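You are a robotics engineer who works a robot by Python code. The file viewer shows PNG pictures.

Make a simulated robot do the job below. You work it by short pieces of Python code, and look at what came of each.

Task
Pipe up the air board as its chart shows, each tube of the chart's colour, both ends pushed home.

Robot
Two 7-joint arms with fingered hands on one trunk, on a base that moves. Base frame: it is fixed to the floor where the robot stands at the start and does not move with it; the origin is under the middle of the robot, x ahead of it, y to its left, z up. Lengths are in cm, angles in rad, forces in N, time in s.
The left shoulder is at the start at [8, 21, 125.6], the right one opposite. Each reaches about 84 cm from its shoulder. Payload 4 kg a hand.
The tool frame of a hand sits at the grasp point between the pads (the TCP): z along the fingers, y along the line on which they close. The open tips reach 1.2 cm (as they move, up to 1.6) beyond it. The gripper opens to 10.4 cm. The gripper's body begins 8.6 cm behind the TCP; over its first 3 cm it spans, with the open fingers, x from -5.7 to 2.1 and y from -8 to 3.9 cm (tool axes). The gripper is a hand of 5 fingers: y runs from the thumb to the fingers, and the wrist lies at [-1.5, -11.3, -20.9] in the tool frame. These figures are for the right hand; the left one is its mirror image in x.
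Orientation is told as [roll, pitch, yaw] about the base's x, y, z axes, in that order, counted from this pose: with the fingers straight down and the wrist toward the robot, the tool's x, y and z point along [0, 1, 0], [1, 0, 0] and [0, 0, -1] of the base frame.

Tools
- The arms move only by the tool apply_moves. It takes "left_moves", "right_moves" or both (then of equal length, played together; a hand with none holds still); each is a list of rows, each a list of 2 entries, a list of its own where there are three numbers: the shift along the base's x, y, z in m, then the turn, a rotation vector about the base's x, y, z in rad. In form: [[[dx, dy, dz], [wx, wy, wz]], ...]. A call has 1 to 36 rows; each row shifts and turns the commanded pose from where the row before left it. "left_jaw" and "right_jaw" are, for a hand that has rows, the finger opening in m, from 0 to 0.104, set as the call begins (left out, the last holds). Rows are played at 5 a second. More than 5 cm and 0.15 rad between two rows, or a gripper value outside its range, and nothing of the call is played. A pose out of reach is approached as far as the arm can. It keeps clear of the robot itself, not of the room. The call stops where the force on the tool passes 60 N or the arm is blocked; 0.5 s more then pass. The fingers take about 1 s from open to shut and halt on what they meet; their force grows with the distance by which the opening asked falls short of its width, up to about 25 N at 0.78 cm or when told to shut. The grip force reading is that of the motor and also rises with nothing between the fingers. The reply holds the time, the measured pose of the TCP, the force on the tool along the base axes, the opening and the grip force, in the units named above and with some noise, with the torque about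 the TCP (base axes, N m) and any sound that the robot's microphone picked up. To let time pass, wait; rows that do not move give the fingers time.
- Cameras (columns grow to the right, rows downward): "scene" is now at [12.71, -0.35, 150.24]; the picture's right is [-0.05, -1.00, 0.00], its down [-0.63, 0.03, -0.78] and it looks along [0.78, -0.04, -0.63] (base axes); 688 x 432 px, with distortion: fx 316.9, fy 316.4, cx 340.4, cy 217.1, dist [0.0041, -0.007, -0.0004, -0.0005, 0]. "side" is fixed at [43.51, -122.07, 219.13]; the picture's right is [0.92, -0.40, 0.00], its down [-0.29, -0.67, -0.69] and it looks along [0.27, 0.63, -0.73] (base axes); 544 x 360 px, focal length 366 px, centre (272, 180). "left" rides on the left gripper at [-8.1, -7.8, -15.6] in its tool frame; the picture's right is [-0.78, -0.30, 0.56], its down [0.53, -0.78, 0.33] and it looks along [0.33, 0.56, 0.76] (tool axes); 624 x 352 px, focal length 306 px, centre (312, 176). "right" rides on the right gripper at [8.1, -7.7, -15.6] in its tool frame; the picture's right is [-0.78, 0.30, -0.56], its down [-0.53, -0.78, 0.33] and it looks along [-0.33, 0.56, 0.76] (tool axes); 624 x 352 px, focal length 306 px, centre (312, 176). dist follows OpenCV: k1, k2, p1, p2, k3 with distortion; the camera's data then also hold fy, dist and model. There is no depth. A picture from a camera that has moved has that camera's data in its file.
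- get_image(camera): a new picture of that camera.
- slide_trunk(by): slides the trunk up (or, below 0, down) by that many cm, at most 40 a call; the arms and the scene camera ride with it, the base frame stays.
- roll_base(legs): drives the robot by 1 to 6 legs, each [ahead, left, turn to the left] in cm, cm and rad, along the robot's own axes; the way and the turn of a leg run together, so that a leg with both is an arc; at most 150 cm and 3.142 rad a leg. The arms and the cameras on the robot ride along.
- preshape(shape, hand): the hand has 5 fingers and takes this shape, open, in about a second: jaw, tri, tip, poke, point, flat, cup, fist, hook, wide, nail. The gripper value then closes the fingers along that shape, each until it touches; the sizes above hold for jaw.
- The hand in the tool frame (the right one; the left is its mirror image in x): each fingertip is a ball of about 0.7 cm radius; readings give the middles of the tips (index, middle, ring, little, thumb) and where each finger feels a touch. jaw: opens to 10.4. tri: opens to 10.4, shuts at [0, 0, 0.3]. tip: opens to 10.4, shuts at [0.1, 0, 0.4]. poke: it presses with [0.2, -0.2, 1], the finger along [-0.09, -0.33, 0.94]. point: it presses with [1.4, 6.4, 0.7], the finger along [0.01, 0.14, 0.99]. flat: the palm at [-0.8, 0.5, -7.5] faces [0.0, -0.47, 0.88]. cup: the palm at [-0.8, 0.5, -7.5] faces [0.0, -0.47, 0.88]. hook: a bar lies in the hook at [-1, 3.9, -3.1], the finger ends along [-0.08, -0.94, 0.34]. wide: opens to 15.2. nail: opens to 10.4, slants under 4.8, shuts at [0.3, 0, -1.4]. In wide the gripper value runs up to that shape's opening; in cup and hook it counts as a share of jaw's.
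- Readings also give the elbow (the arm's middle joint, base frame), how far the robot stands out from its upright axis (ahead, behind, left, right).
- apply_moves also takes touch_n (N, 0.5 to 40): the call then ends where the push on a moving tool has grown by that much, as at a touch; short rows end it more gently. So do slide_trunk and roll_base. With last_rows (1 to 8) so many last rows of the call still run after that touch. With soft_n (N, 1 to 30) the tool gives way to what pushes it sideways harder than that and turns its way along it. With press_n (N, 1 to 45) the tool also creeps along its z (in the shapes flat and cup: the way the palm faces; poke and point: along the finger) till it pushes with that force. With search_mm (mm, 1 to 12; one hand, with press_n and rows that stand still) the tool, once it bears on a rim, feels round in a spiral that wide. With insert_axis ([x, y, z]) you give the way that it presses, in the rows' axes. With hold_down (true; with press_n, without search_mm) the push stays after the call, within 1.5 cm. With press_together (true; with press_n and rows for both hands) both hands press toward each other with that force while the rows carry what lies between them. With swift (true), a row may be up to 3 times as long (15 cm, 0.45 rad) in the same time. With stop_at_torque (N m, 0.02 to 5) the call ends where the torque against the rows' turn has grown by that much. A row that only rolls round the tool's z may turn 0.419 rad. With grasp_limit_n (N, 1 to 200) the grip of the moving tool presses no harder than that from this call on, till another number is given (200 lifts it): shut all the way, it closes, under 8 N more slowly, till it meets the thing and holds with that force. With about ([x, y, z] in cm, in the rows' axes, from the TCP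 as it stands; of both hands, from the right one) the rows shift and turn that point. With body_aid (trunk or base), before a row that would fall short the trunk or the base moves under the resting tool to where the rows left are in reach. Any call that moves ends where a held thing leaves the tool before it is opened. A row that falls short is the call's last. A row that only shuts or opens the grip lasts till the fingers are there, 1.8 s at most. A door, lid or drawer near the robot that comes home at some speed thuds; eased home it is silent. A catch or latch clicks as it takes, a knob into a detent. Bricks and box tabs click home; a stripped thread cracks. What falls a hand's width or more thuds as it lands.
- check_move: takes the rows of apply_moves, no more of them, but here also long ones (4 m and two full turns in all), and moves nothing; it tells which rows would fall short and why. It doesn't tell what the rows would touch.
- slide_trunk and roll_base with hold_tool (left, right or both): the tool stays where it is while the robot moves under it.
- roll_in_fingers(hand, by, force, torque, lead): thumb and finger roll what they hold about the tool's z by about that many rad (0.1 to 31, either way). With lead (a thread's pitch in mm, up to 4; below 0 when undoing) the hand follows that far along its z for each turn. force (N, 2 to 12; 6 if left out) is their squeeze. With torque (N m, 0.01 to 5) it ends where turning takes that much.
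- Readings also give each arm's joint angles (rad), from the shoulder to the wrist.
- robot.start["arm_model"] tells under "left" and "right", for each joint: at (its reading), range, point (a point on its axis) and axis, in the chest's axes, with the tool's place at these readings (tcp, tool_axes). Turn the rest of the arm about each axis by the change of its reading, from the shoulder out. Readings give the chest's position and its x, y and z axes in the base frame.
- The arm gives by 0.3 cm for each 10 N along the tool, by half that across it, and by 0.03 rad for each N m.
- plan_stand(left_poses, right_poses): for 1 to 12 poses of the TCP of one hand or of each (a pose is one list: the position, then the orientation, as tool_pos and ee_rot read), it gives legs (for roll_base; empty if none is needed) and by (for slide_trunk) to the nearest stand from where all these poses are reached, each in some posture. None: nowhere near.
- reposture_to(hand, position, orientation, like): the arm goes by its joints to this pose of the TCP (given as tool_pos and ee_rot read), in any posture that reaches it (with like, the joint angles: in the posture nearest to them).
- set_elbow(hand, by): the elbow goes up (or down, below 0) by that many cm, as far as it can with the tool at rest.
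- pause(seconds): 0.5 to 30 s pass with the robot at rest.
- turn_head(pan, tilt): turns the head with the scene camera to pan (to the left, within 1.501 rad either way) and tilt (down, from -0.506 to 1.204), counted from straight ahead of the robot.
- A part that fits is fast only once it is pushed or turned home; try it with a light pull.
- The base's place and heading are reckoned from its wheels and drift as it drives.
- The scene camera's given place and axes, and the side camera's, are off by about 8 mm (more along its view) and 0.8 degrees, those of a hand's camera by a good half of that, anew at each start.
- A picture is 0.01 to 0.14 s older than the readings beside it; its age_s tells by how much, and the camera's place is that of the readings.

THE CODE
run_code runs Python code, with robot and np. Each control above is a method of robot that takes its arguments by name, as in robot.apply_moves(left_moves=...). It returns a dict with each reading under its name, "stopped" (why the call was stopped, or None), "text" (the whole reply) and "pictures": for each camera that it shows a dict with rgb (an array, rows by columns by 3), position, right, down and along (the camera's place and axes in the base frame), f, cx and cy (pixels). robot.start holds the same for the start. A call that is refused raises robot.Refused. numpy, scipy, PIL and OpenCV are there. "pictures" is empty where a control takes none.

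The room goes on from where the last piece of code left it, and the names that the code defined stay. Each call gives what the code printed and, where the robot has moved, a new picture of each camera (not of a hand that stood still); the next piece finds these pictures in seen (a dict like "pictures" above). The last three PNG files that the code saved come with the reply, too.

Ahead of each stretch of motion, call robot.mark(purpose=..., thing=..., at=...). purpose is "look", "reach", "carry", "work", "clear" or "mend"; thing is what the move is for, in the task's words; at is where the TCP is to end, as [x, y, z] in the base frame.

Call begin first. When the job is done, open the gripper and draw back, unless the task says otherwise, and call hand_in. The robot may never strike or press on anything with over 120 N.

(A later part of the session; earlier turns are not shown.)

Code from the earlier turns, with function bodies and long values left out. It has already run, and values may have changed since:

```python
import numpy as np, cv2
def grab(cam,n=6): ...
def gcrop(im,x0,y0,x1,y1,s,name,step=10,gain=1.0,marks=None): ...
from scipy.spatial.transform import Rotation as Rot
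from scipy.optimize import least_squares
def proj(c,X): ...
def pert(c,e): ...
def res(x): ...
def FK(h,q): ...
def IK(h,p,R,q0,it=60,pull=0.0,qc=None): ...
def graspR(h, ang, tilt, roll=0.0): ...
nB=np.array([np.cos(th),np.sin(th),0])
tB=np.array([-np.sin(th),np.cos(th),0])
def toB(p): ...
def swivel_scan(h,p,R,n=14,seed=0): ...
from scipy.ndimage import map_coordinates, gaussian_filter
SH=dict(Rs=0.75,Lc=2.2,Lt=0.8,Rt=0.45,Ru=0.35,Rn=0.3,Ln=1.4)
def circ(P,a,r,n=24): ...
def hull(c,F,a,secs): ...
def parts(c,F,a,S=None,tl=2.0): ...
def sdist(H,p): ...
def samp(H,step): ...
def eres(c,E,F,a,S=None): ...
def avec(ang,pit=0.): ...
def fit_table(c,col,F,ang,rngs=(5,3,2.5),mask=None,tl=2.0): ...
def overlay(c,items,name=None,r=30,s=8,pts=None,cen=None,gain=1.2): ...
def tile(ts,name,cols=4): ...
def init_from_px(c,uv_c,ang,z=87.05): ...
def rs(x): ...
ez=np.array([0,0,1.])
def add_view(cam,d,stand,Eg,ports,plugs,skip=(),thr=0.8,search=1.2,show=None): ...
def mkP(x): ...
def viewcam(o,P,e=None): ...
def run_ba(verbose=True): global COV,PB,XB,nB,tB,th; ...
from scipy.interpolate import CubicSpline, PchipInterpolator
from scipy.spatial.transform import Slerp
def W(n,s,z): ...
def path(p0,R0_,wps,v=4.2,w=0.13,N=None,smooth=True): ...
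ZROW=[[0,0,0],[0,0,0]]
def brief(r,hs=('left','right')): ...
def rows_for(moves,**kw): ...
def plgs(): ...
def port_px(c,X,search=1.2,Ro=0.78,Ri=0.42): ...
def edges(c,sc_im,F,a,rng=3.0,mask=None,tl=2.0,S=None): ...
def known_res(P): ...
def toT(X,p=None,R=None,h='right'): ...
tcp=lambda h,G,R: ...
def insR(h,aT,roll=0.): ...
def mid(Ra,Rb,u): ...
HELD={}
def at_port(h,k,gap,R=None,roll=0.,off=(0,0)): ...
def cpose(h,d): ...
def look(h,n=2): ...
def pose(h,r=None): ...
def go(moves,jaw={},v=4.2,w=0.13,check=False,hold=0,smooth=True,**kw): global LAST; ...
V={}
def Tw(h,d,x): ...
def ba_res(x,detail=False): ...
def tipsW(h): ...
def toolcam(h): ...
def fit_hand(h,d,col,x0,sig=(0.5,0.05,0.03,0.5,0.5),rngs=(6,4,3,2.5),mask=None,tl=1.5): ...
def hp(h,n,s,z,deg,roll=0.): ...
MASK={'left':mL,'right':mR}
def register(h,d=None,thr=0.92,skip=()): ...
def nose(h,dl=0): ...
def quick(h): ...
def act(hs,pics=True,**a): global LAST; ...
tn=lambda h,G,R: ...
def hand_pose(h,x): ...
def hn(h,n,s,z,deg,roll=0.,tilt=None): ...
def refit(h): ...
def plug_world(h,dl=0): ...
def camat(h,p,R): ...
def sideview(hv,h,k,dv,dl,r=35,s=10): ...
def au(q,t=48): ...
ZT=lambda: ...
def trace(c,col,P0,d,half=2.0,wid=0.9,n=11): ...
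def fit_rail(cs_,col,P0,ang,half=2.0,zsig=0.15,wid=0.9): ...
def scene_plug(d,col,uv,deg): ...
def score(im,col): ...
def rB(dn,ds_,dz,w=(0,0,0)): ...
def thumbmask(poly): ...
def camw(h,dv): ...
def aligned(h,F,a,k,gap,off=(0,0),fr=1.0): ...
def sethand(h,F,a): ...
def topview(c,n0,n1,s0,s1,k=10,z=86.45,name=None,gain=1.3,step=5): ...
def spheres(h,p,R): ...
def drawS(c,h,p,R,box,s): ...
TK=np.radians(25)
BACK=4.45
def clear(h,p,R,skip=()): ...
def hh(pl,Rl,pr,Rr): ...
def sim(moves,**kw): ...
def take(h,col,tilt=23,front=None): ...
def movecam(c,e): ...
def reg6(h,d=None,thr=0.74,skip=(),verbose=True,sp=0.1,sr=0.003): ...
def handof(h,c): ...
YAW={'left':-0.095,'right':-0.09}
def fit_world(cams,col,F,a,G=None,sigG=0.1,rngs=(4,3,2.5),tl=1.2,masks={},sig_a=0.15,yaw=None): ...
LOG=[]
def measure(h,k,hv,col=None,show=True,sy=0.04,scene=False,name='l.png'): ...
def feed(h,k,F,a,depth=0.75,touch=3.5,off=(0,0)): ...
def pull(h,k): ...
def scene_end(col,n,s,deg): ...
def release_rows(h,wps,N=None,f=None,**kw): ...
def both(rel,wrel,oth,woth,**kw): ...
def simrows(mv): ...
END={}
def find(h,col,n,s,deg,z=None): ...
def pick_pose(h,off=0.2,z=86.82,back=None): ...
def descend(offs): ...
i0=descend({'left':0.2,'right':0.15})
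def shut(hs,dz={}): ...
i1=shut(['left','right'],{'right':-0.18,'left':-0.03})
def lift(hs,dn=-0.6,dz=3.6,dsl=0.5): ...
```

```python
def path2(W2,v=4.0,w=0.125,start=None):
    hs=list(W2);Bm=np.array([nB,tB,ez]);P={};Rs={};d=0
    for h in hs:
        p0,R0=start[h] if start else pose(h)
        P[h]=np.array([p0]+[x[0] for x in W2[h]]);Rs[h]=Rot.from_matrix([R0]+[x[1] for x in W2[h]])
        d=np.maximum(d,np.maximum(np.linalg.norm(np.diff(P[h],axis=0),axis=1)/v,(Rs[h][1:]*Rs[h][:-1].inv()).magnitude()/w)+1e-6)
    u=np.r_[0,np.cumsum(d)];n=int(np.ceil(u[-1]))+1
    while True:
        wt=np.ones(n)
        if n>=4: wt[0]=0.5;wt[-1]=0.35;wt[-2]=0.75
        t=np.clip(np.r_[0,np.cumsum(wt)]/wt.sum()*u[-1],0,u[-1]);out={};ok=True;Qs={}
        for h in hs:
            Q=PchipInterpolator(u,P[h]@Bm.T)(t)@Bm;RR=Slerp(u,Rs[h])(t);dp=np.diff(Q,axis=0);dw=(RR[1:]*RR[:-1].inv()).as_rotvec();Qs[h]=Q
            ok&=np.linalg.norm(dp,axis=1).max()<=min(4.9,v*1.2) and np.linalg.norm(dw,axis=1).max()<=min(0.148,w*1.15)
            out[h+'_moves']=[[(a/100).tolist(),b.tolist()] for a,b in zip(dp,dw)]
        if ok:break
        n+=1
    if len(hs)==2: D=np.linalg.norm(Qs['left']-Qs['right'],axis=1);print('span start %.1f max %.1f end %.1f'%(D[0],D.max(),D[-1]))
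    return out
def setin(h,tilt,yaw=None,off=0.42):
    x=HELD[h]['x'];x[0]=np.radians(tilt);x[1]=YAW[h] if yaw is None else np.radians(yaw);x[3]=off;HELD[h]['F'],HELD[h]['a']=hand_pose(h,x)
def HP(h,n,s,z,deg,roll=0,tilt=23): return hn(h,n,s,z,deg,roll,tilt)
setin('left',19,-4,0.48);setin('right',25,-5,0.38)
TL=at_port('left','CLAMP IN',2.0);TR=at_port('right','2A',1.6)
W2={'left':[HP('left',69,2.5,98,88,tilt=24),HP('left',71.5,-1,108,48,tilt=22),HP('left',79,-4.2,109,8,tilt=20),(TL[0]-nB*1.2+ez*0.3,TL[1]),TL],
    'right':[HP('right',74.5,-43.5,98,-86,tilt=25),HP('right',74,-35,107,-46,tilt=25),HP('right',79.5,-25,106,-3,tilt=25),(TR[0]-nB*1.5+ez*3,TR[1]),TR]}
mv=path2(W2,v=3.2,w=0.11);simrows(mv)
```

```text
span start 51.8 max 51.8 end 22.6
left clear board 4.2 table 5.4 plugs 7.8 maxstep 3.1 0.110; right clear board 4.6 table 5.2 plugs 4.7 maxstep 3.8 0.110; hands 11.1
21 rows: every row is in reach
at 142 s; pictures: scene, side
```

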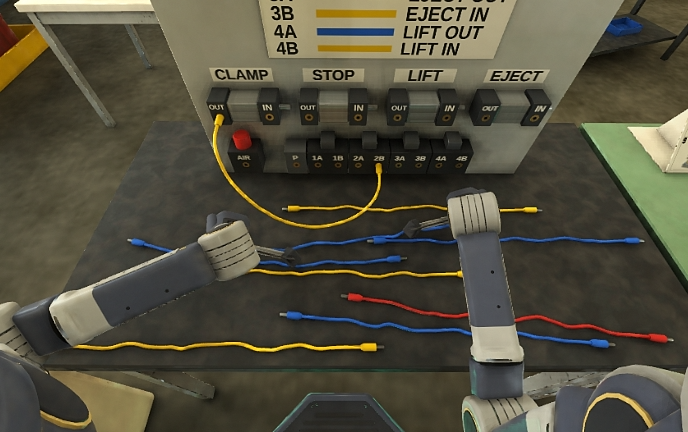

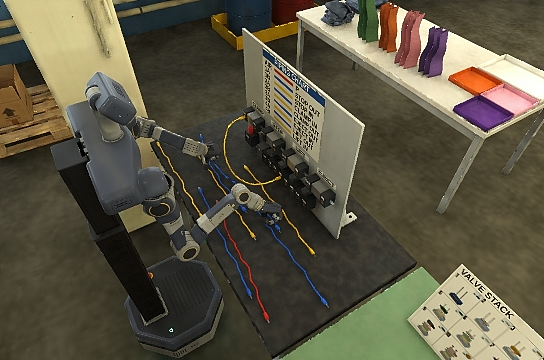

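```python
robot.mark(purpose='carry',thing='blue tube to 2A and CLAMP IN',at=TR[0].round(1).tolist())
r=act(['left','right'],**mv)
FR,aR=measure('right','2A','left',name='r.png')
FL,aL=measure('left','CLAMP IN','right')
```

```text
t=146.9 stopped=None
 left B[ 83.931  -4.772 106.56 ] rpy[0.329, -0.003, -1.495] F_B[-0.4 -0.2 -0.2] tq[0.0, -0.01, 0.0] open 0.00 grip 3.0 tips [[-0.31, 0.69, -1.3], [-0.21, -1.03, -1.49]] q[0.703, 1.292, -1.145, 1.332, 1.644, -1.346, -1.222] elbB[ 55.  22. 117.]
 right B[ 83.762 -22.753  93.3  ] rpy[-0.432, -0.002, 1.798] F_B[ 0.   0.3 -0.5] tq[0.02, -0.01, -0.02] open 0.00 grip 3.5 tips [[0.4, 0.5, -1.34], [0.24, -1.06, -1.39]] q[0.122, 0.644, -0.377, 1.335, 0.806, -1.415, -1.47] elbB[ 51. -43. 101.]
  left joints allow a turn about the tool's z of: [2.094, -2.618]
  right joints allow a turn about the tool's z of: [4.363, -2.269]
right reg 3 ports dB [-0.   -0.06 -0.02] mrad [1.1 0.3 1.3] rms 0.07
left reg 6 ports dB [-0.02 -0.05  0.02] mrad [-1.3 -0.3 -0.3] rms 0.13
nose-port [-1.65  0.68  1.54] axis [0.974 0.058 0.218] sd [0.06 0.1  0.12] edge [-0.2 -2.7] behind 4.94 tilt 12.0 yaw -1.4 Gres [ 0.   -0.    0.02]
left reg 6 ports dB [-0.02 -0.05  0.02] mrad [-1.3 -0.3 -0.3] rms 0.14
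right reg 3 ports dB [-0.01 -0.06 -0.02] mrad [1.2 0.3 1.3] rms 0.07
nose-port [-1.74 -0.44 -0.15] axis [ 0.997 -0.066 -0.035] sd [0.02 0.13 0.03] edge [-0.4 -1.1] behind 4.49 tilt 20.8 yaw 0.0 Gres [-0.05 -0.06  0.14]
at 149 s; pictures: scene, right, left, side, r.png, l.png
```

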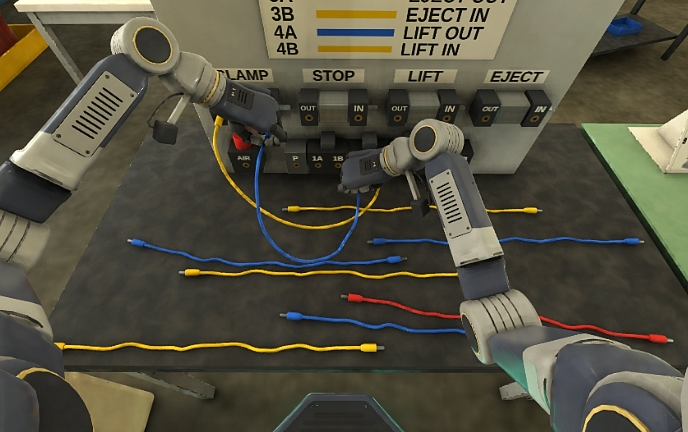

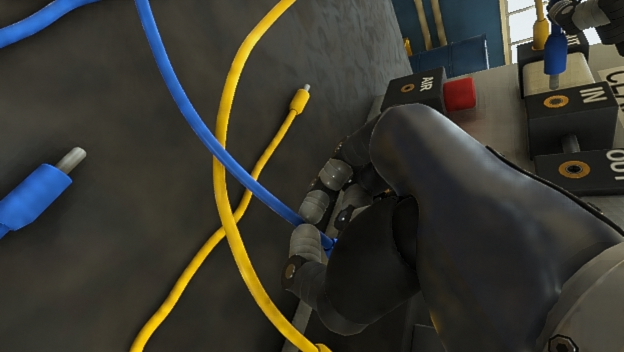

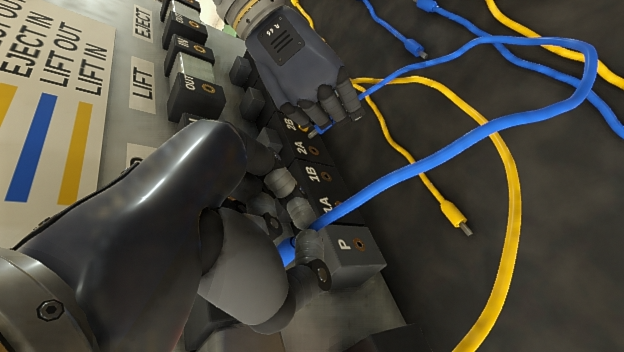

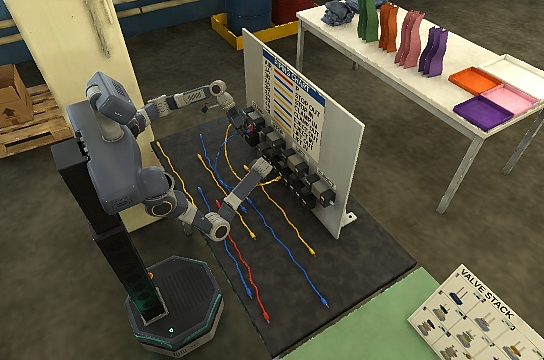

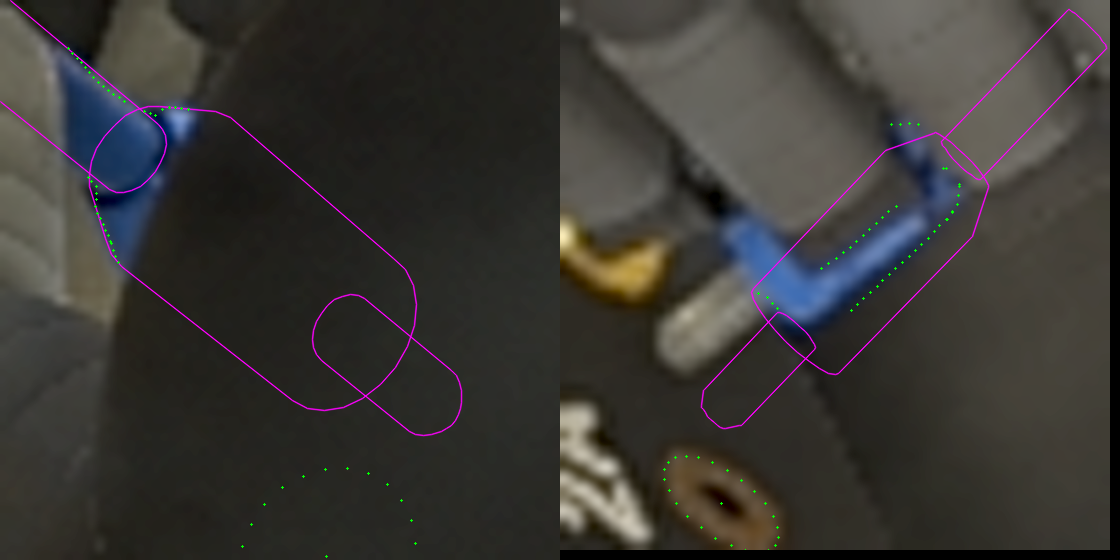

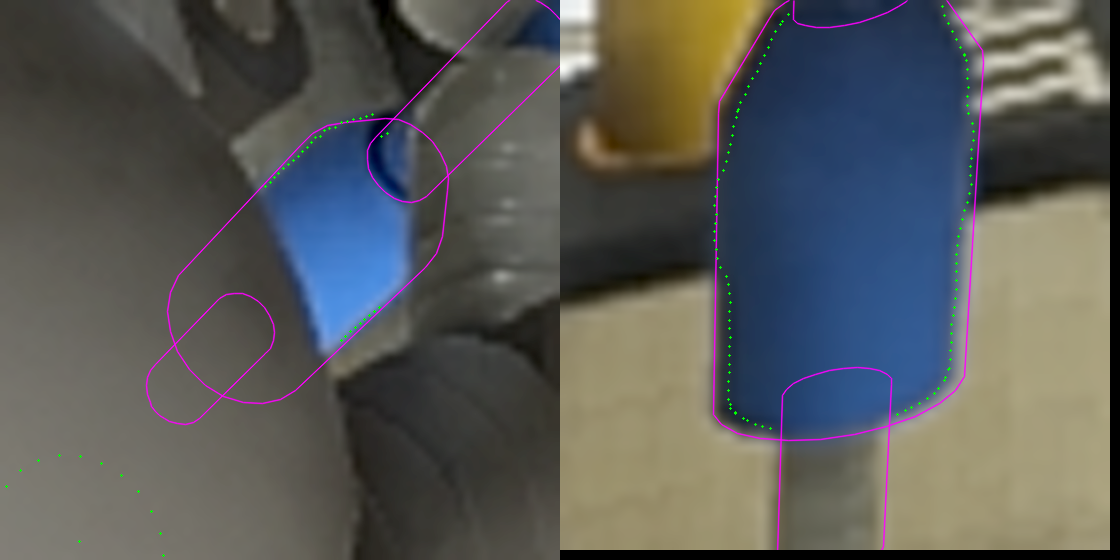

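```python
CAPS=[(0,1),(1,2),(2,3),(3,4),(5,6),(6,7),(7,8),(9,10),(10,11),(11,12),(13,14),(14,15),(15,16),(17,18),(18,19),(19,20),(20,21),(4,22),(16,23),(22,23),(22,24),(24,25),(25,26),(27,28)]
def occ_mask(c,h,p,R,depth,grow=0.2):
    X,r=spheres(h,p,R);m=np.zeros(c['rgb'].shape[:2],np.uint8)
    for i,j in CAPS:
        for t in np.linspace(0,1,7):
            x=X[i]*(1-t)+X[j]*t;rr=r[i]*(1-t)+r[j]*t+grow;d=(x-c['position'])@c['along']
            if d>3 and np.linalg.norm(x-c['position'])<depth:
                uv=proj(c,x)[0];cv2.circle(m,(int(round(uv[0]*8)),int(round(uv[1]*8))),int(rr*c['f']/d*8),1,-1,shift=3)
    return m>0
def nose_edges(c,F,a,rng,mask=None):
    L=c['rgb'].astype(float).mean(2);Ps=parts(c,F,a,None,2.0);p,n=samp(Ps[2],0.7);ok=sdist(Ps[0],p)>1.2;out=[]
    t=np.arange(-rng,rng+.01,0.25)
    for pi,ni in zip(p[ok],n[ok]):
        q=pi+t[:,None]*ni
        if q.min()<1 or q[:,0].max()>L.shape[1]-2 or q[:,1].max()>L.shape[0]-2:continue
        v=map_coordinates(L,q[:,::-1].T,order=1);g=np.abs(np.gradient(v))*4*np.exp(-0.5*(t/(rng*1.2))**2);k=np.argmax(g)
        if g[k]<7 or k in(0,len(t)-1):continue
        w=g[max(0,k-3):k+4];e=pi+(t[max(0,k-3):k+4]*w).sum()/w.sum()*ni
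        if mask is not None and mask[int(round(e[1])),int(round(e[0]))]:continue
        out.append(e)
    return np.array(out).reshape(-1,2)
def fit_world(cams,col,F,a,G=None,sigG=0.1,rngs=(4,3,2.5),tl=1.2,masks={},sig_a=0.2,yaw=None,noses=(),tips={}):
    a0=a/np.linalg.norm(a);e1=np.cross(a0,[0,0,1.]);e1/=np.linalg.norm(e1);e2=np.cross(e1,a0)
    def ap(x): 
        v=a0+e1*x[3]+e2*x[4];return F+x[:3],v/np.linalg.norm(v)
    x=np.zeros(5+len(cams));S={k:score(c['rgb'],col) for k,c in cams.items()}
    for it,rg in enumerate(rngs):
        E={k:edges(c,S[k],*ap(x),rg,masks.get(k),tl) for k,c in cams.items()}
        EN={k:nose_edges(cams[k],*ap(x),min(rg,2.0),masks.get(k)) for k in noses if it>0}
        def res(x):
            F_,a_=ap(x);o=[x[:3]/1.0,x[3:5]/sig_a,(x[5:]+0.2)/0.25]
            for i,(k,c) in enumerate(cams.items()):
                if len(E[k]):
                    e=E[k];w=np.r_[np.ones((e[:,2]==0).sum()),0.4*np.ones((e[:,2]==1).sum())]
                    o.append(w*(eres(c,e,F_,a_)-x[5+i])/0.4/2.5)
                if len(EN.get(k,[])): o.append((sdist(parts(c,F_,a_)[2],EN[k])+0.25)/0.4/3.5)
                if k in tips: o.append((proj(c,F_+a_*1.4)[0]-tips[k])/0.4)
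            if G is not None:
                q=G-F_;o.append((q-a_*(q@a_))/sigG)
            if yaw is not None: o.append([(a_@yaw[0]-yaw[1])/yaw[2]])
            return np.concatenate(o)
        so=least_squares(res,x,loss='soft_l1',f_scale=0.5);x=so.x
    C=np.linalg.pinv(so.jac.T@so.jac);F_,a_=ap(x)
    J=np.zeros((3,len(x)));J[:,:3]=np.eye(3);J[:,3]=e1*SH['Ln'];J[:,4]=e2*SH['Ln'];Bm=np.array([nB,tB,ez])
    sdn=np.sqrt(np.diag(Bm@J@C@J.T@Bm.T))
    for k in EN: E[k]=np.vstack([E[k][:,:2],EN[k]])
    return F_,a_,E,sdn,np.degrees(np.sqrt(np.diag(C))[3:5]),x[5:]
def match(c,S,F,a,mask):
    Hh=parts(c,F,a)[0][0];x0,y0=np.floor(Hh.min(0)).astype(int)-3;x1,y1=np.ceil(Hh.max(0)).astype(int)+4
    x0=max(x0,0);y0=max(y0,0);sub=S[y0:y1,x0:x1]
    if sub.size==0:return 0
    m=np.zeros(sub.shape,np.uint8);cv2.fillConvexPoly(m,np.round((Hh-[x0,y0])*8).astype(np.int32),1,shift=3);m=m>0
    vis=~mask[y0:y1,x0:x1];on=sub>18
    return ((on&m).sum()-(~on&m&vis).sum())*(np.linalg.norm(F-c['position'])/c['f'])**2
def measure(h,k,hv,col=None,show=True,sy=0.05,scene=False,name='l.png',search=False,tips={},fresh=True,grow=0.15):
    col=col or HELD[h]['col']
    if fresh: V[h]=look(h,2)
    cams={h:reg6(h,skip=(k,),verbose=False)}
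    if hv:
        if fresh: V[hv]=look(hv,5)
        cams[hv]=reg6(hv,verbose=False)
    if scene: V['scene']=grab('scene',6);cams['scene']=reg6('scene',thr=0.85,verbose=False)
    p,R=handof(h,cams[h]);H=HELD[h];G=p+R@hand_pose(h,np.r_[H['x'][:4],0])[0]
    F0,a0=p+R@H['F'],R@H['a'];masks={q:(MASK[h] if q==h else occ_mask(c,h,p,R,np.linalg.norm(F0-c['position'])-0.3,grow)) for q,c in cams.items()}
    if search:
        S={q:score(c['rgb'],col) for q,c in cams.items()};best=(-1e9,)
        for t in np.radians(np.arange(-8,45,2.)):
            for yw in YAW[h]+np.array([-.14,-.07,0,.07,.14]):
                for fr in H['x'][4]+np.array([-.3,0,.3]):
                    Ft,at=hand_pose(h,np.r_[t,yw,H['x'][2:4],fr]);sc=sum(match(c,S[q],p+R@Ft,R@at,masks[q]) for q,c in cams.items())
                    if sc>best[0]:best=(sc,t,yw,fr,p+R@Ft,R@at)
        F0,a0=best[4:];print('search',np.round([best[0],np.degrees(best[1]),np.degrees(best[2]),best[3]],1))
    F,a,E,sdn,sda,eb=fit_world(cams,col,F0,a0,G,masks=masks,yaw=(R[:,1],YAW[h],sy),noses=[q for q in cams if q!=h and q!='scene'],tips=tips,rngs=(3,2.5,2.5))
    P0=PB['ports'][k];aT=R.T@a;q=G-F
    print(h,'nose-port',toB(F+a*1.4-P0).round(2),'axis',toB(a),'sd',sdn.round(2),'edge',eb.round(1),'behind %.2f'%((F-G)@a),'tilt %.1f yaw %.1f'%(np.degrees(np.arctan2(aT[2],abs(aT[0]))),np.degrees(aT[1])),'Gres',(R.T@(q-a*(q@a))).round(2))
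    if show:
        ims=[]
        for q,c in cams.items():
            rr=35 if q==h else int(np.clip(3.6*c['f']/((F-c['position'])@c['along']),18,56));ss=560//(2*rr);cen=proj(c,F-a*(0.8 if q==h else 0.1))[0]
            im=overlay(c,[(F,a)],r=rr,s=ss,pts=np.vstack([E[q][:,:2],proj(c,np.vstack([circ(P0,nB,0.83),P0]))]),gain=1.4,cen=cen)
            cv2.putText(im,'%s x0=%d y0=%d s=%d'%(q,int(round(cen[0]))-rr,int(round(cen[1]))-rr,ss),(5,15),cv2.FONT_HERSHEY_SIMPLEX,0.5,(0,255,255),1);ims.append(im)
        tile(ims,name)
    H['F']=R.T@(F-p);H['a']=aT;LOG.append((h,k,cams,F,a));return F,a
FR,aR=measure('right','2A','left',name='r.png',search=True)
FL,aL=measure('left','CLAMP IN','right',scene=True)
```

```text
search [ 2.6  4.  -5.2  4.6]
right nose-port [-2.05  0.22  2.26] axis [ 0.936 -0.014  0.352] sd [0.07 0.09 0.09] edge [-0.  -0.2] behind 4.75 tilt 3.9 yaw -5.3 Gres [-0.    0.   -0.05]
left nose-port [-1.75 -0.59 -0.2 ] axis [ 0.992 -0.114 -0.051] sd [0.03 0.1  0.02] edge [-0.2 -1.1 -0.2] behind 4.50 tilt 21.8 yaw 2.8 Gres [-0.08  0.08  0.18]
at 149 s; pictures: r.png, l.png
```

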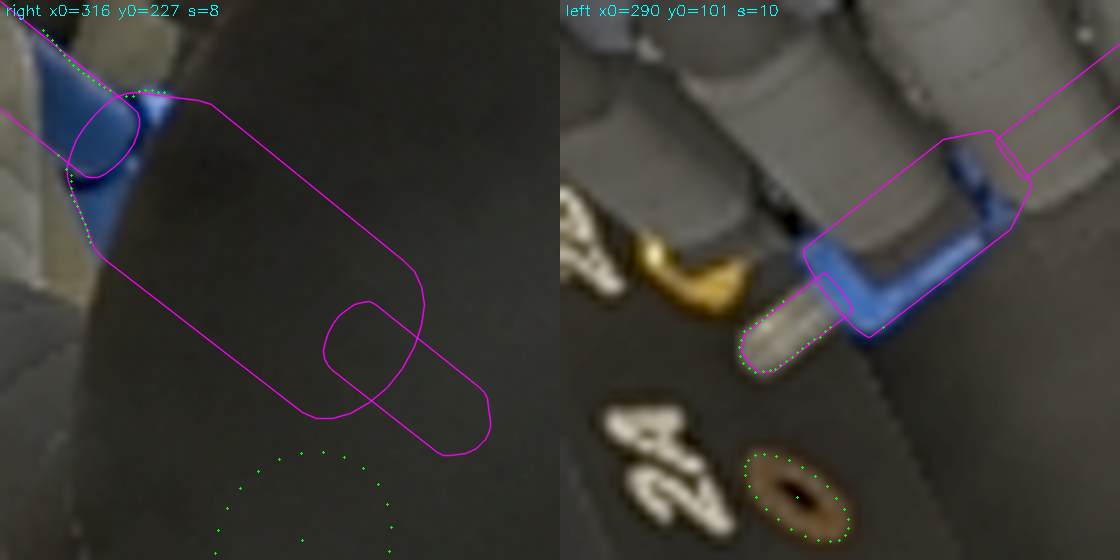

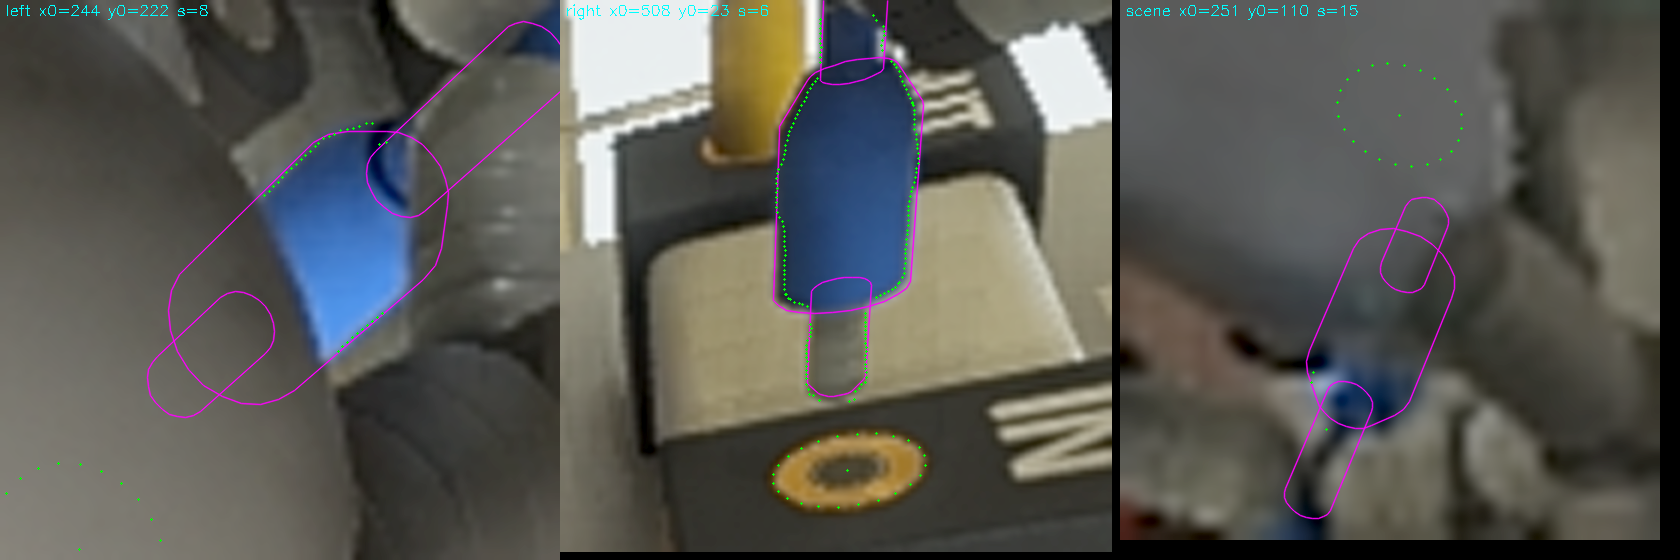

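```python
pA,RA=aligned('right',FR,aR,'2A',0.6,fr=0.85)
print(clear('right',pA,RA).round(1),clear('right',pA+nB*1.3,RA).round(1),clear('right',pA+nB*2.0,RA).round(1))
mv=path2({'right':[(pA,RA)]},v=0.8,w=0.07);simrows(mv)
```

```text
[ 2.  20.  21.4  3.   2.5  6.8  7.3 25.2  3.4] [ 0.7 19.8 21.1  1.7  1.4  5.5  7.3 25.1  2.3] [ 0.  19.7 21.   1.   0.9  4.8  7.3 25.   1.7]
right clear board 2.0 table 7.3 plugs 3.4 maxstep 0.2 0.067; hands 12.9
6 rows: every row is in reach
at 149 s; pictures: scene, side
```

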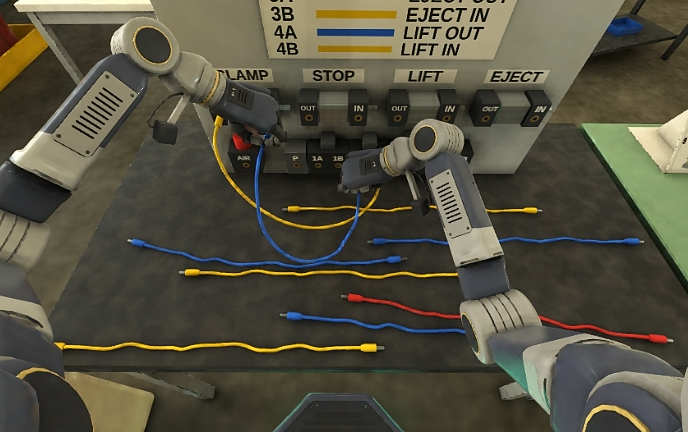

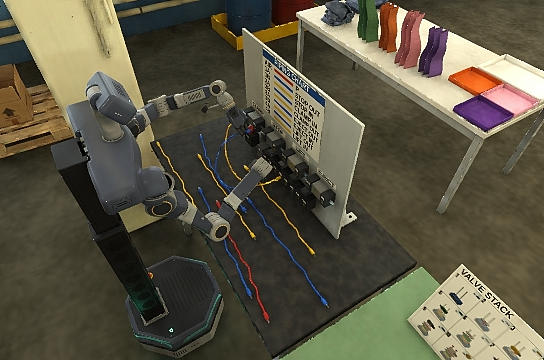

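```python
HELD['left']['x'][3]=0.36
pA,RA=aligned('left',FL,aL,'CLAMP IN',0.5,off=(-0.05,0),fr=0.8)
robot.mark(purpose='carry',thing='blue tube to CLAMP IN',at=pA.round(1).tolist())
r=go({'left':[(pA,RA)]},v=0.8,w=0.05)
FL,aL=measure('left','CLAMP IN','right',sy=0.08)
```

```text
t=149.8 stopped=None
 left B[ 85.255  -4.978 106.77 ] rpy[0.372, -0.005, -1.408] F_B[-0.5  0.1  0. ] tq[0.0, 0.0, 0.05] open 0.00 grip 3.4 tips [[-0.31, 0.69, -1.3], [-0.21, -1.03, -1.49]] q[0.717, 1.292, -1.169, 1.367, 1.585, -1.258, -1.138] elbB[ 55.  22. 117.]
  left joints allow a turn about the tool's z of: [2.094, -2.618]
left nose-port [-0.56 -0.18  0.05] axis [ 1.    -0.028  0.012] sd [0.03 0.09 0.02] edge [-0.3 -1.4] behind 4.50 tilt 20.7 yaw 3.1 Gres [ 0.    0.07 -0.02]
at 150 s; pictures: scene, left, side, l.png
```

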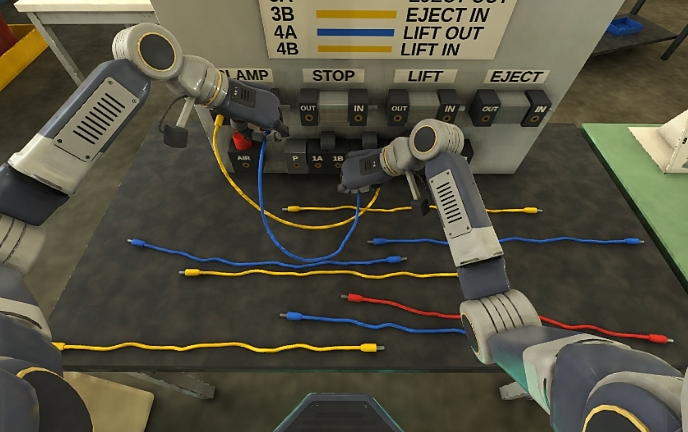

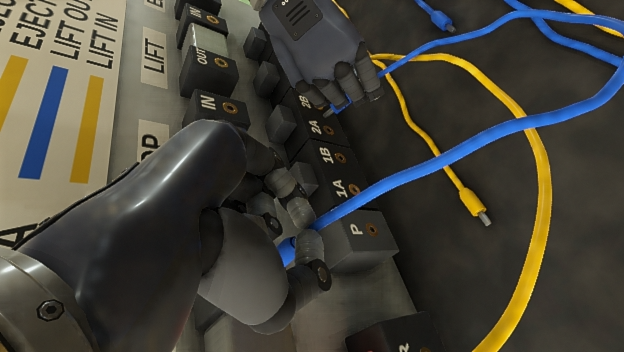

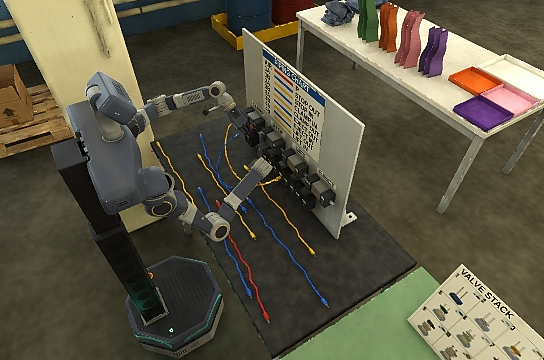

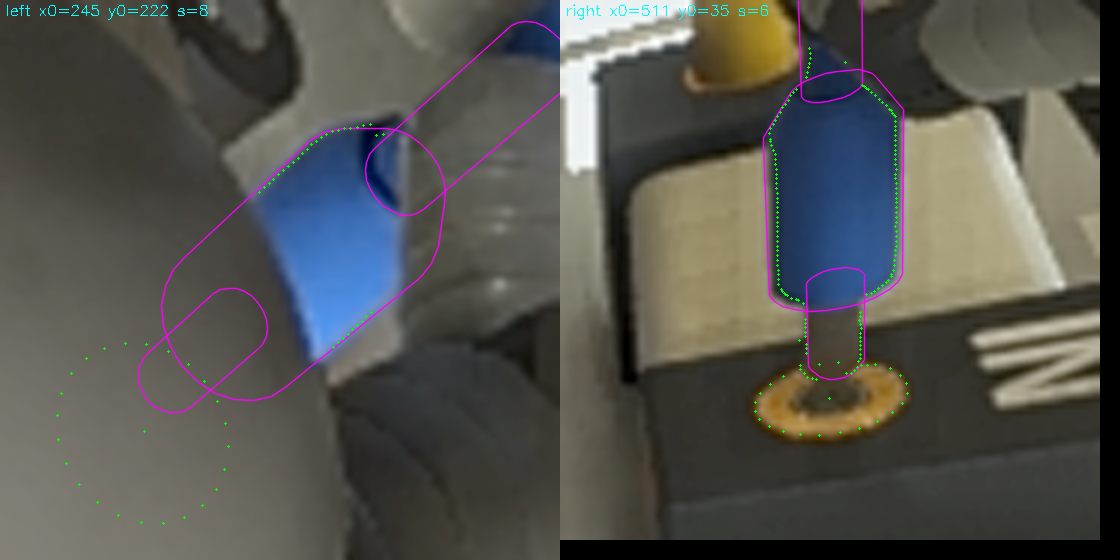

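```python
r=feed('left','CLAMP IN',FL,aL,off=(-0.06,0))
FL,aL=measure('left','CLAMP IN','right',sy=0.08)
```

```text
t=151.7 stopped=stopped in row 5 (left hand): the force on the tool changed by as much as was asked; the commanded pose now lies on the row's line, as far along as the tool got
 left B[ 85.772  -4.677 106.5  ] rpy[0.372, -0.007, -1.408] F_B[-2.9  0.4 -0.3] tq[0.0, -0.05, 0.01] open 0.00 grip 4.8 tips [[-0.31, 0.69, -1.3], [-0.28, -0.98, -1.54]] q[0.698, 1.293, -1.161, 1.33, 1.587, -1.26, -1.159] elbB[ 55.  22. 117.]
  left joints allow a turn about the tool's z of: [2.094, -2.618]
  stopped in row 5 (left hand): the force on the tool changed by as much as was asked; the commanded pose now lies on the row's line, as far along as the tool got
left nose-port [ 0.11 -0.07 -0.15] axis [ 1.   -0.01 -0.02] sd [0.03 0.07 0.03] edge [-0.2 -1.5] behind 4.50 tilt 22.6 yaw 2.0 Gres [-0.01  0.02  0.02]
at 152 s; pictures: scene, left, side, l.png
```

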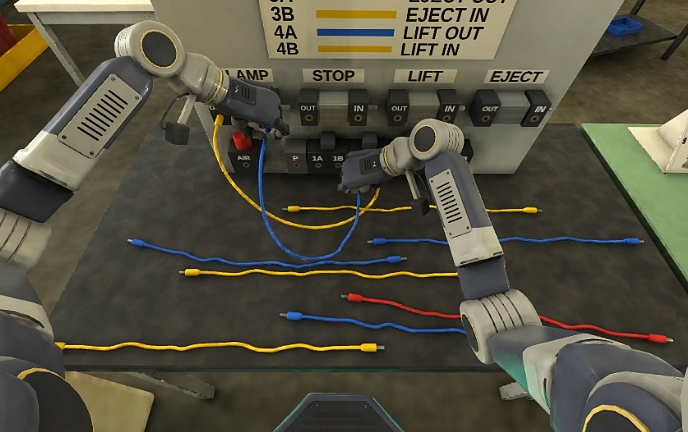

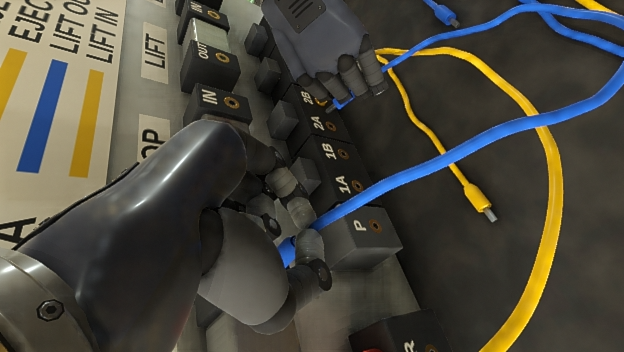

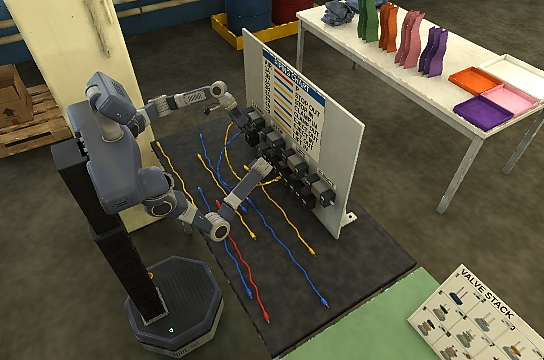

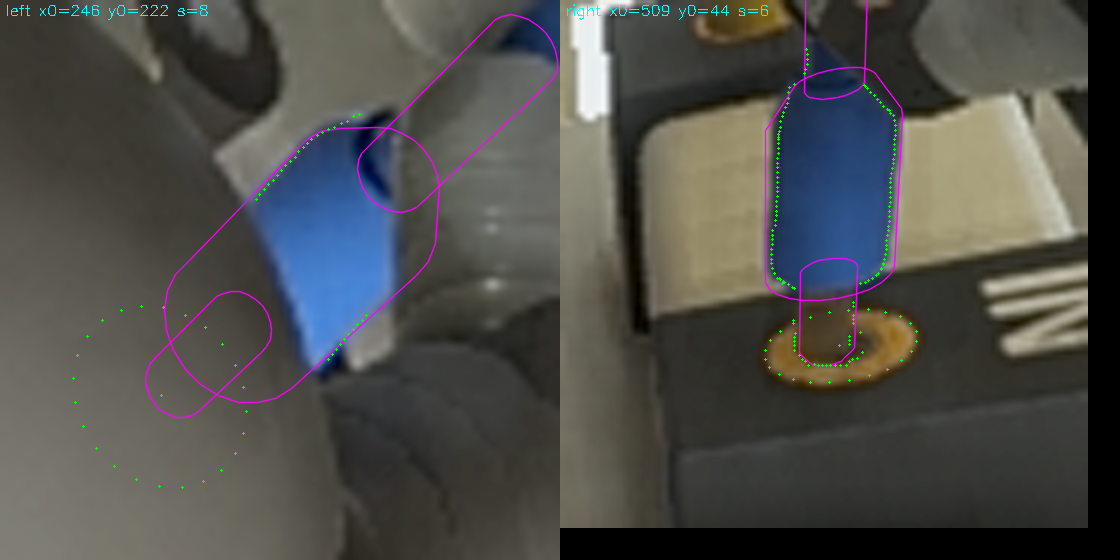

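```python
p,R=pose('left')
robot.mark(purpose='work',thing='blue tube into CLAMP IN',at=(p+nB*1.3).round(1).tolist())
r=act(['left'],left_moves=[rB(-0.3,0,0.05),rB(0,0.02,0.13)])
FL,aL=measure('left','CLAMP IN','right',sy=0.08)
```

```text
t=152.9 stopped=None
 left B[ 85.507  -4.761 106.65 ] rpy[0.372, -0.007, -1.408] F_B[ 0.4  0.2 -0.8] tq[0.03, -0.01, 0.03] open 0.00 grip 2.5 tips [[-0.37, 0.55, -1.21], [-0.16, -1.07, -1.49]] q[0.705, 1.293, -1.161, 1.342, 1.585, -1.262, -1.154] elbB[ 55.  22. 117.]
  left joints allow a turn about the tool's z of: [2.094, -2.618]
left nose-port [ 0.06 -0.04  0.12] axis [ 0.999 -0.038  0.022] sd [0.03 0.12 0.03] edge [-0.2 -1.6] behind 4.58 tilt 20.1 yaw 3.6 Gres [ 0.    0.15 -0.03]
at 153 s; pictures: scene, side, l.png
```

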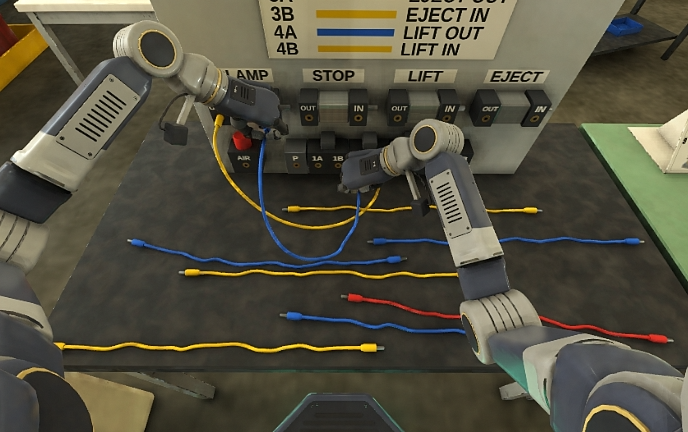

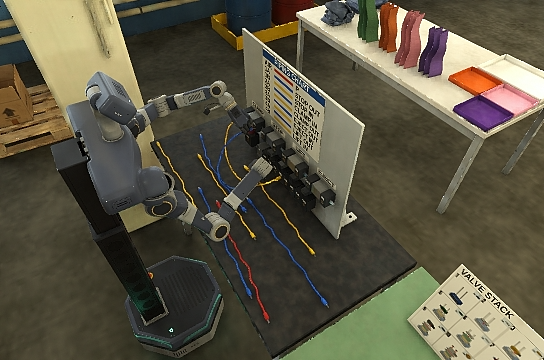

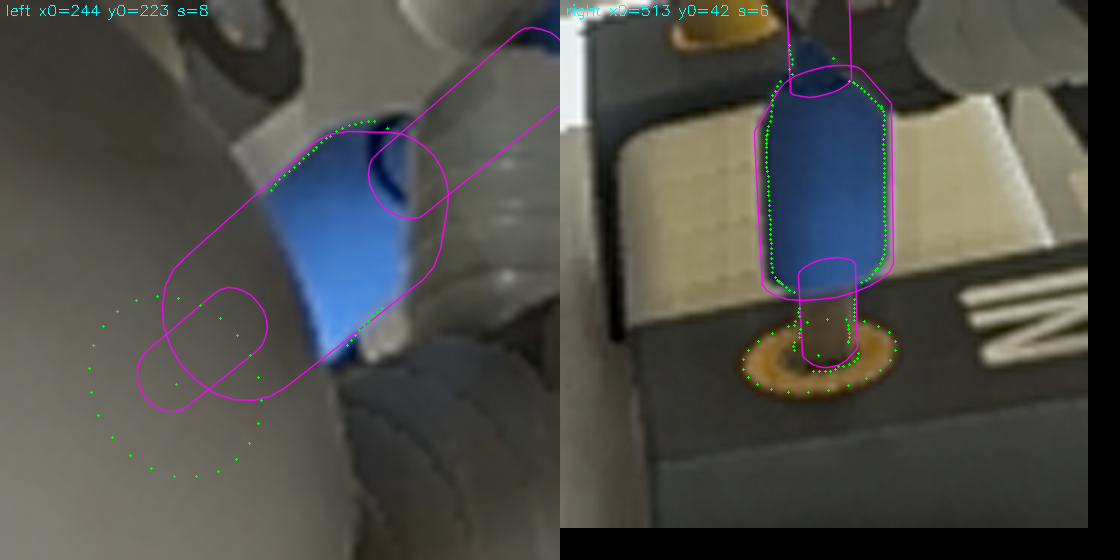

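```python
def fit_world(cams,col,F,a,G=None,sigG=0.1,rngs=(4,3,2.5),tl=1.2,masks={},sig_a=0.2,yaw=None,noses=(),tips={},own=None):
    a0=a/np.linalg.norm(a);e1=np.cross(a0,[0,0,1.]);e1/=np.linalg.norm(e1);e2=np.cross(e1,a0)
    def ap(x): 
        v=a0+e1*x[3]+e2*x[4];return F+x[:3],v/np.linalg.norm(v)
    nc=len(cams);x=np.zeros(5+3*nc);S={k:score(c['rgb'],col) for k,c in cams.items()}
    for it,rg in enumerate(rngs):
        E={k:edges(c,S[k],*ap(x),rg,masks.get(k),tl) for k,c in cams.items()}
        EN={k:nose_edges(cams[k],*ap(x),min(rg,2.0),masks.get(k)) for k in noses if it>0}
        U={}
        for k,c in cams.items():
            F_,a_=ap(x);q0,q1=proj(c,[F_-a_*1.3,F_]);e=np.vstack([E[k][E[k][:,2]==0],E[k][E[k][:,2]==1]]);U[k]=(e[:,:2]-q0)@(q1-q0)/((q1-q0)@(q1-q0))
        def res(x):
            F_,a_=ap(x);o=[x[:3]/1.0,x[3:5]/sig_a]
            for i,(k,c) in enumerate(cams.items()):
                b,sl,bn=x[5+3*i:8+3*i];side=k in noses;o.append([(b+0.2)/(0.8 if side else 0.15),sl/(0.5 if side else 0.05),(bn+0.25)/0.5])
                if len(E[k]):
                    e=E[k];w=np.r_[np.ones((e[:,2]==0).sum()),0.4*np.ones((e[:,2]==1).sum())]*min(1,np.sqrt(40/len(e)))
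                    o.append(w*(eres(c,e,F_,a_)-b-sl*U[k])/0.4/2.0)
                if len(EN.get(k,[])): o.append((sdist(parts(c,F_,a_)[2],EN[k])-bn)/0.4/3.0*min(1,np.sqrt(25/len(EN[k]))))
                if k in tips: o.append((proj(c,F_+a_*1.4)[0]-tips[k])/0.4)
            if G is not None:
                q=G-F_;o.append((q-a_*(q@a_))/sigG)
            if yaw is not None: o.append([(a_@yaw[0]-yaw[1])/yaw[2]])
            return np.concatenate(o)
        so=least_squares(res,x,loss='soft_l1',f_scale=0.6);x=so.x
    C=np.linalg.pinv(so.jac.T@so.jac);F_,a_=ap(x)
    J=np.zeros((3,len(x)));J[:,:3]=np.eye(3);J[:,3]=e1*SH['Ln'];J[:,4]=e2*SH['Ln'];Bm=np.array([nB,tB,ez])
    sdn=np.sqrt(np.diag(Bm@J@C@J.T@Bm.T))
    for k in EN: E[k]=np.vstack([E[k][:,:2],EN[k]])
    return F_,a_,E,sdn,np.degrees(np.sqrt(np.diag(C))[3:5]),x[5::3]
FL,aL=measure('left','CLAMP IN','right',sy=0.08)
gcrop(V['right']['rgb'],535,75,580,115,20,'r.png',gain=1.6,step=5);gcrop(V['left']['rgb'],270,215,325,275,16,'s.png',gain=1.5,step=5);
```

```text
left nose-port [0.07 0.03 0.12] axis [ 1.    -0.014  0.022] sd [0.04 0.1  0.02] edge [-0.2 -1.5] behind 4.59 tilt 20.1 yaw 2.2 Gres [ 0.01  0.07 -0.03]
at 153 s; pictures: l.png, r.png, s.png
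```

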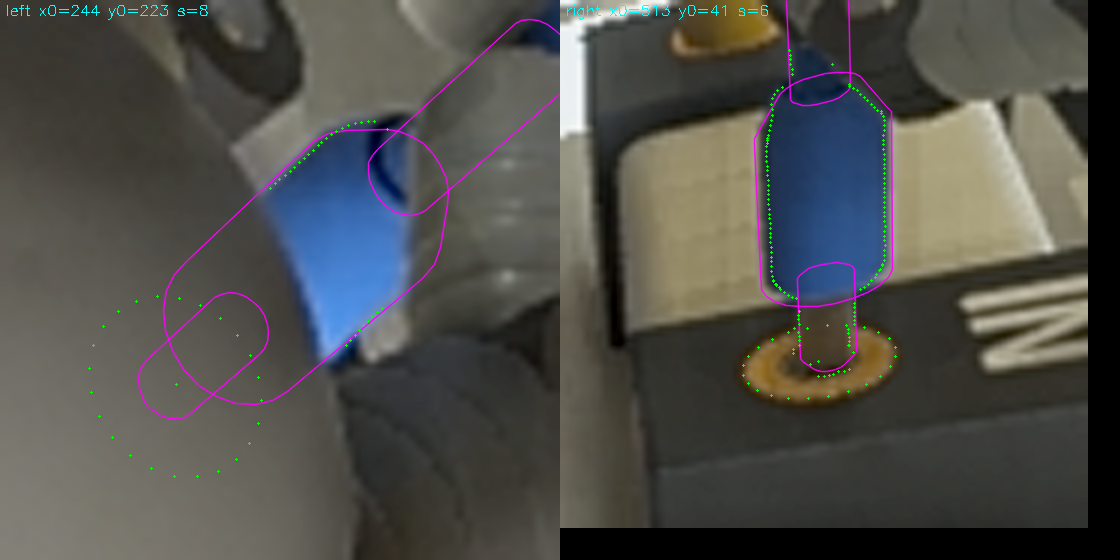

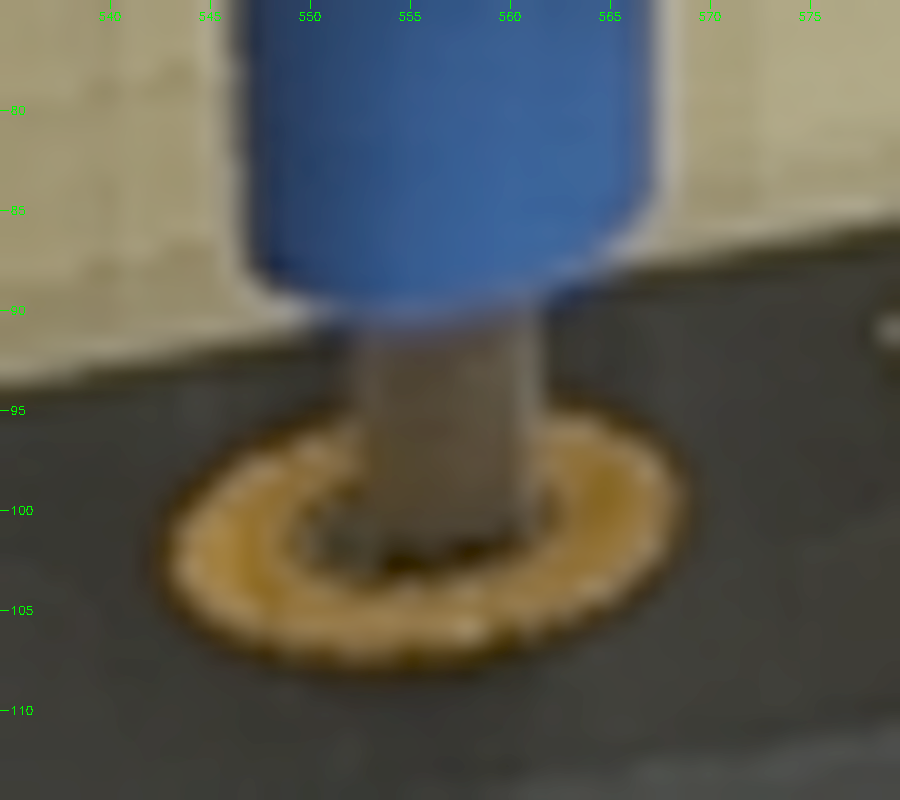

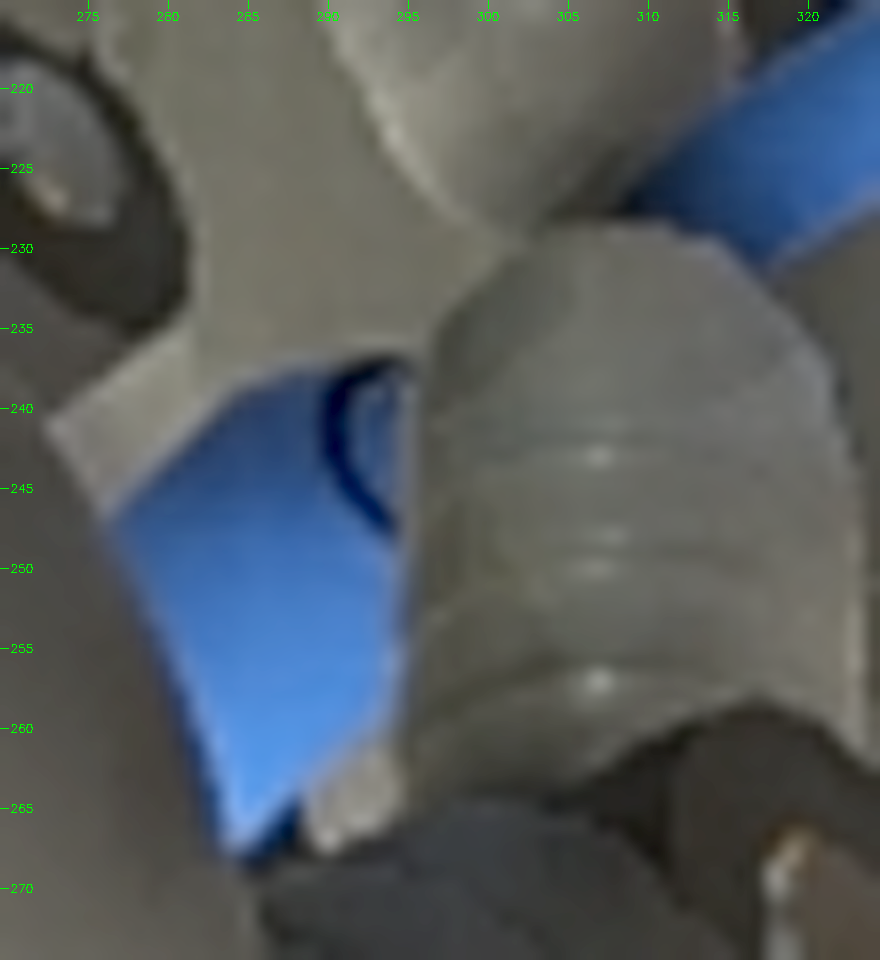

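```python
r=act(['left'],left_moves=[rB(0.1,0,-0.04)]+[rB(0.25,0,0)]*3,touch_n=3.5)
FL,aL=measure('left','CLAMP IN','right',sy=0.08)
gcrop(V['right']['rgb'],535,75,580,115,14,'r.png',gain=1.6,step=5);
```

```text
t=154.6 stopped=stopped in row 4 (left hand): the force on the tool changed by as much as was asked; the commanded pose now lies on the row's line, as far along as the tool got
 left B[ 86.323  -4.633 106.49 ] rpy[0.373, -0.004, -1.409] F_B[-2.2  0.3 -0.5] tq[-0.03, -0.04, 0.0] open 0.00 grip 5.9 tips [[-0.37, 0.55, -1.21], [-0.16, -1.07, -1.49]] q[0.689, 1.293, -1.155, 1.311, 1.585, -1.262, -1.173] elbB[ 55.  22. 117.]
  left joints allow a turn about the tool's z of: [2.094, -2.618]
  stopped in row 4 (left hand): the force on the tool changed by as much as was asked; the commanded pose now lies on the row's line, as far along as the tool got
left nose-port [0.47 0.08 0.09] axis [0.997 0.008 0.076] sd [0.04 0.08 0.03] edge [-0.2 -1.6] behind 4.50 tilt 17.1 yaw 1.0 Gres [ 0.06 -0.05 -0.2 ]
at 155 s; pictures: scene, left, side, l.png, r.png
```

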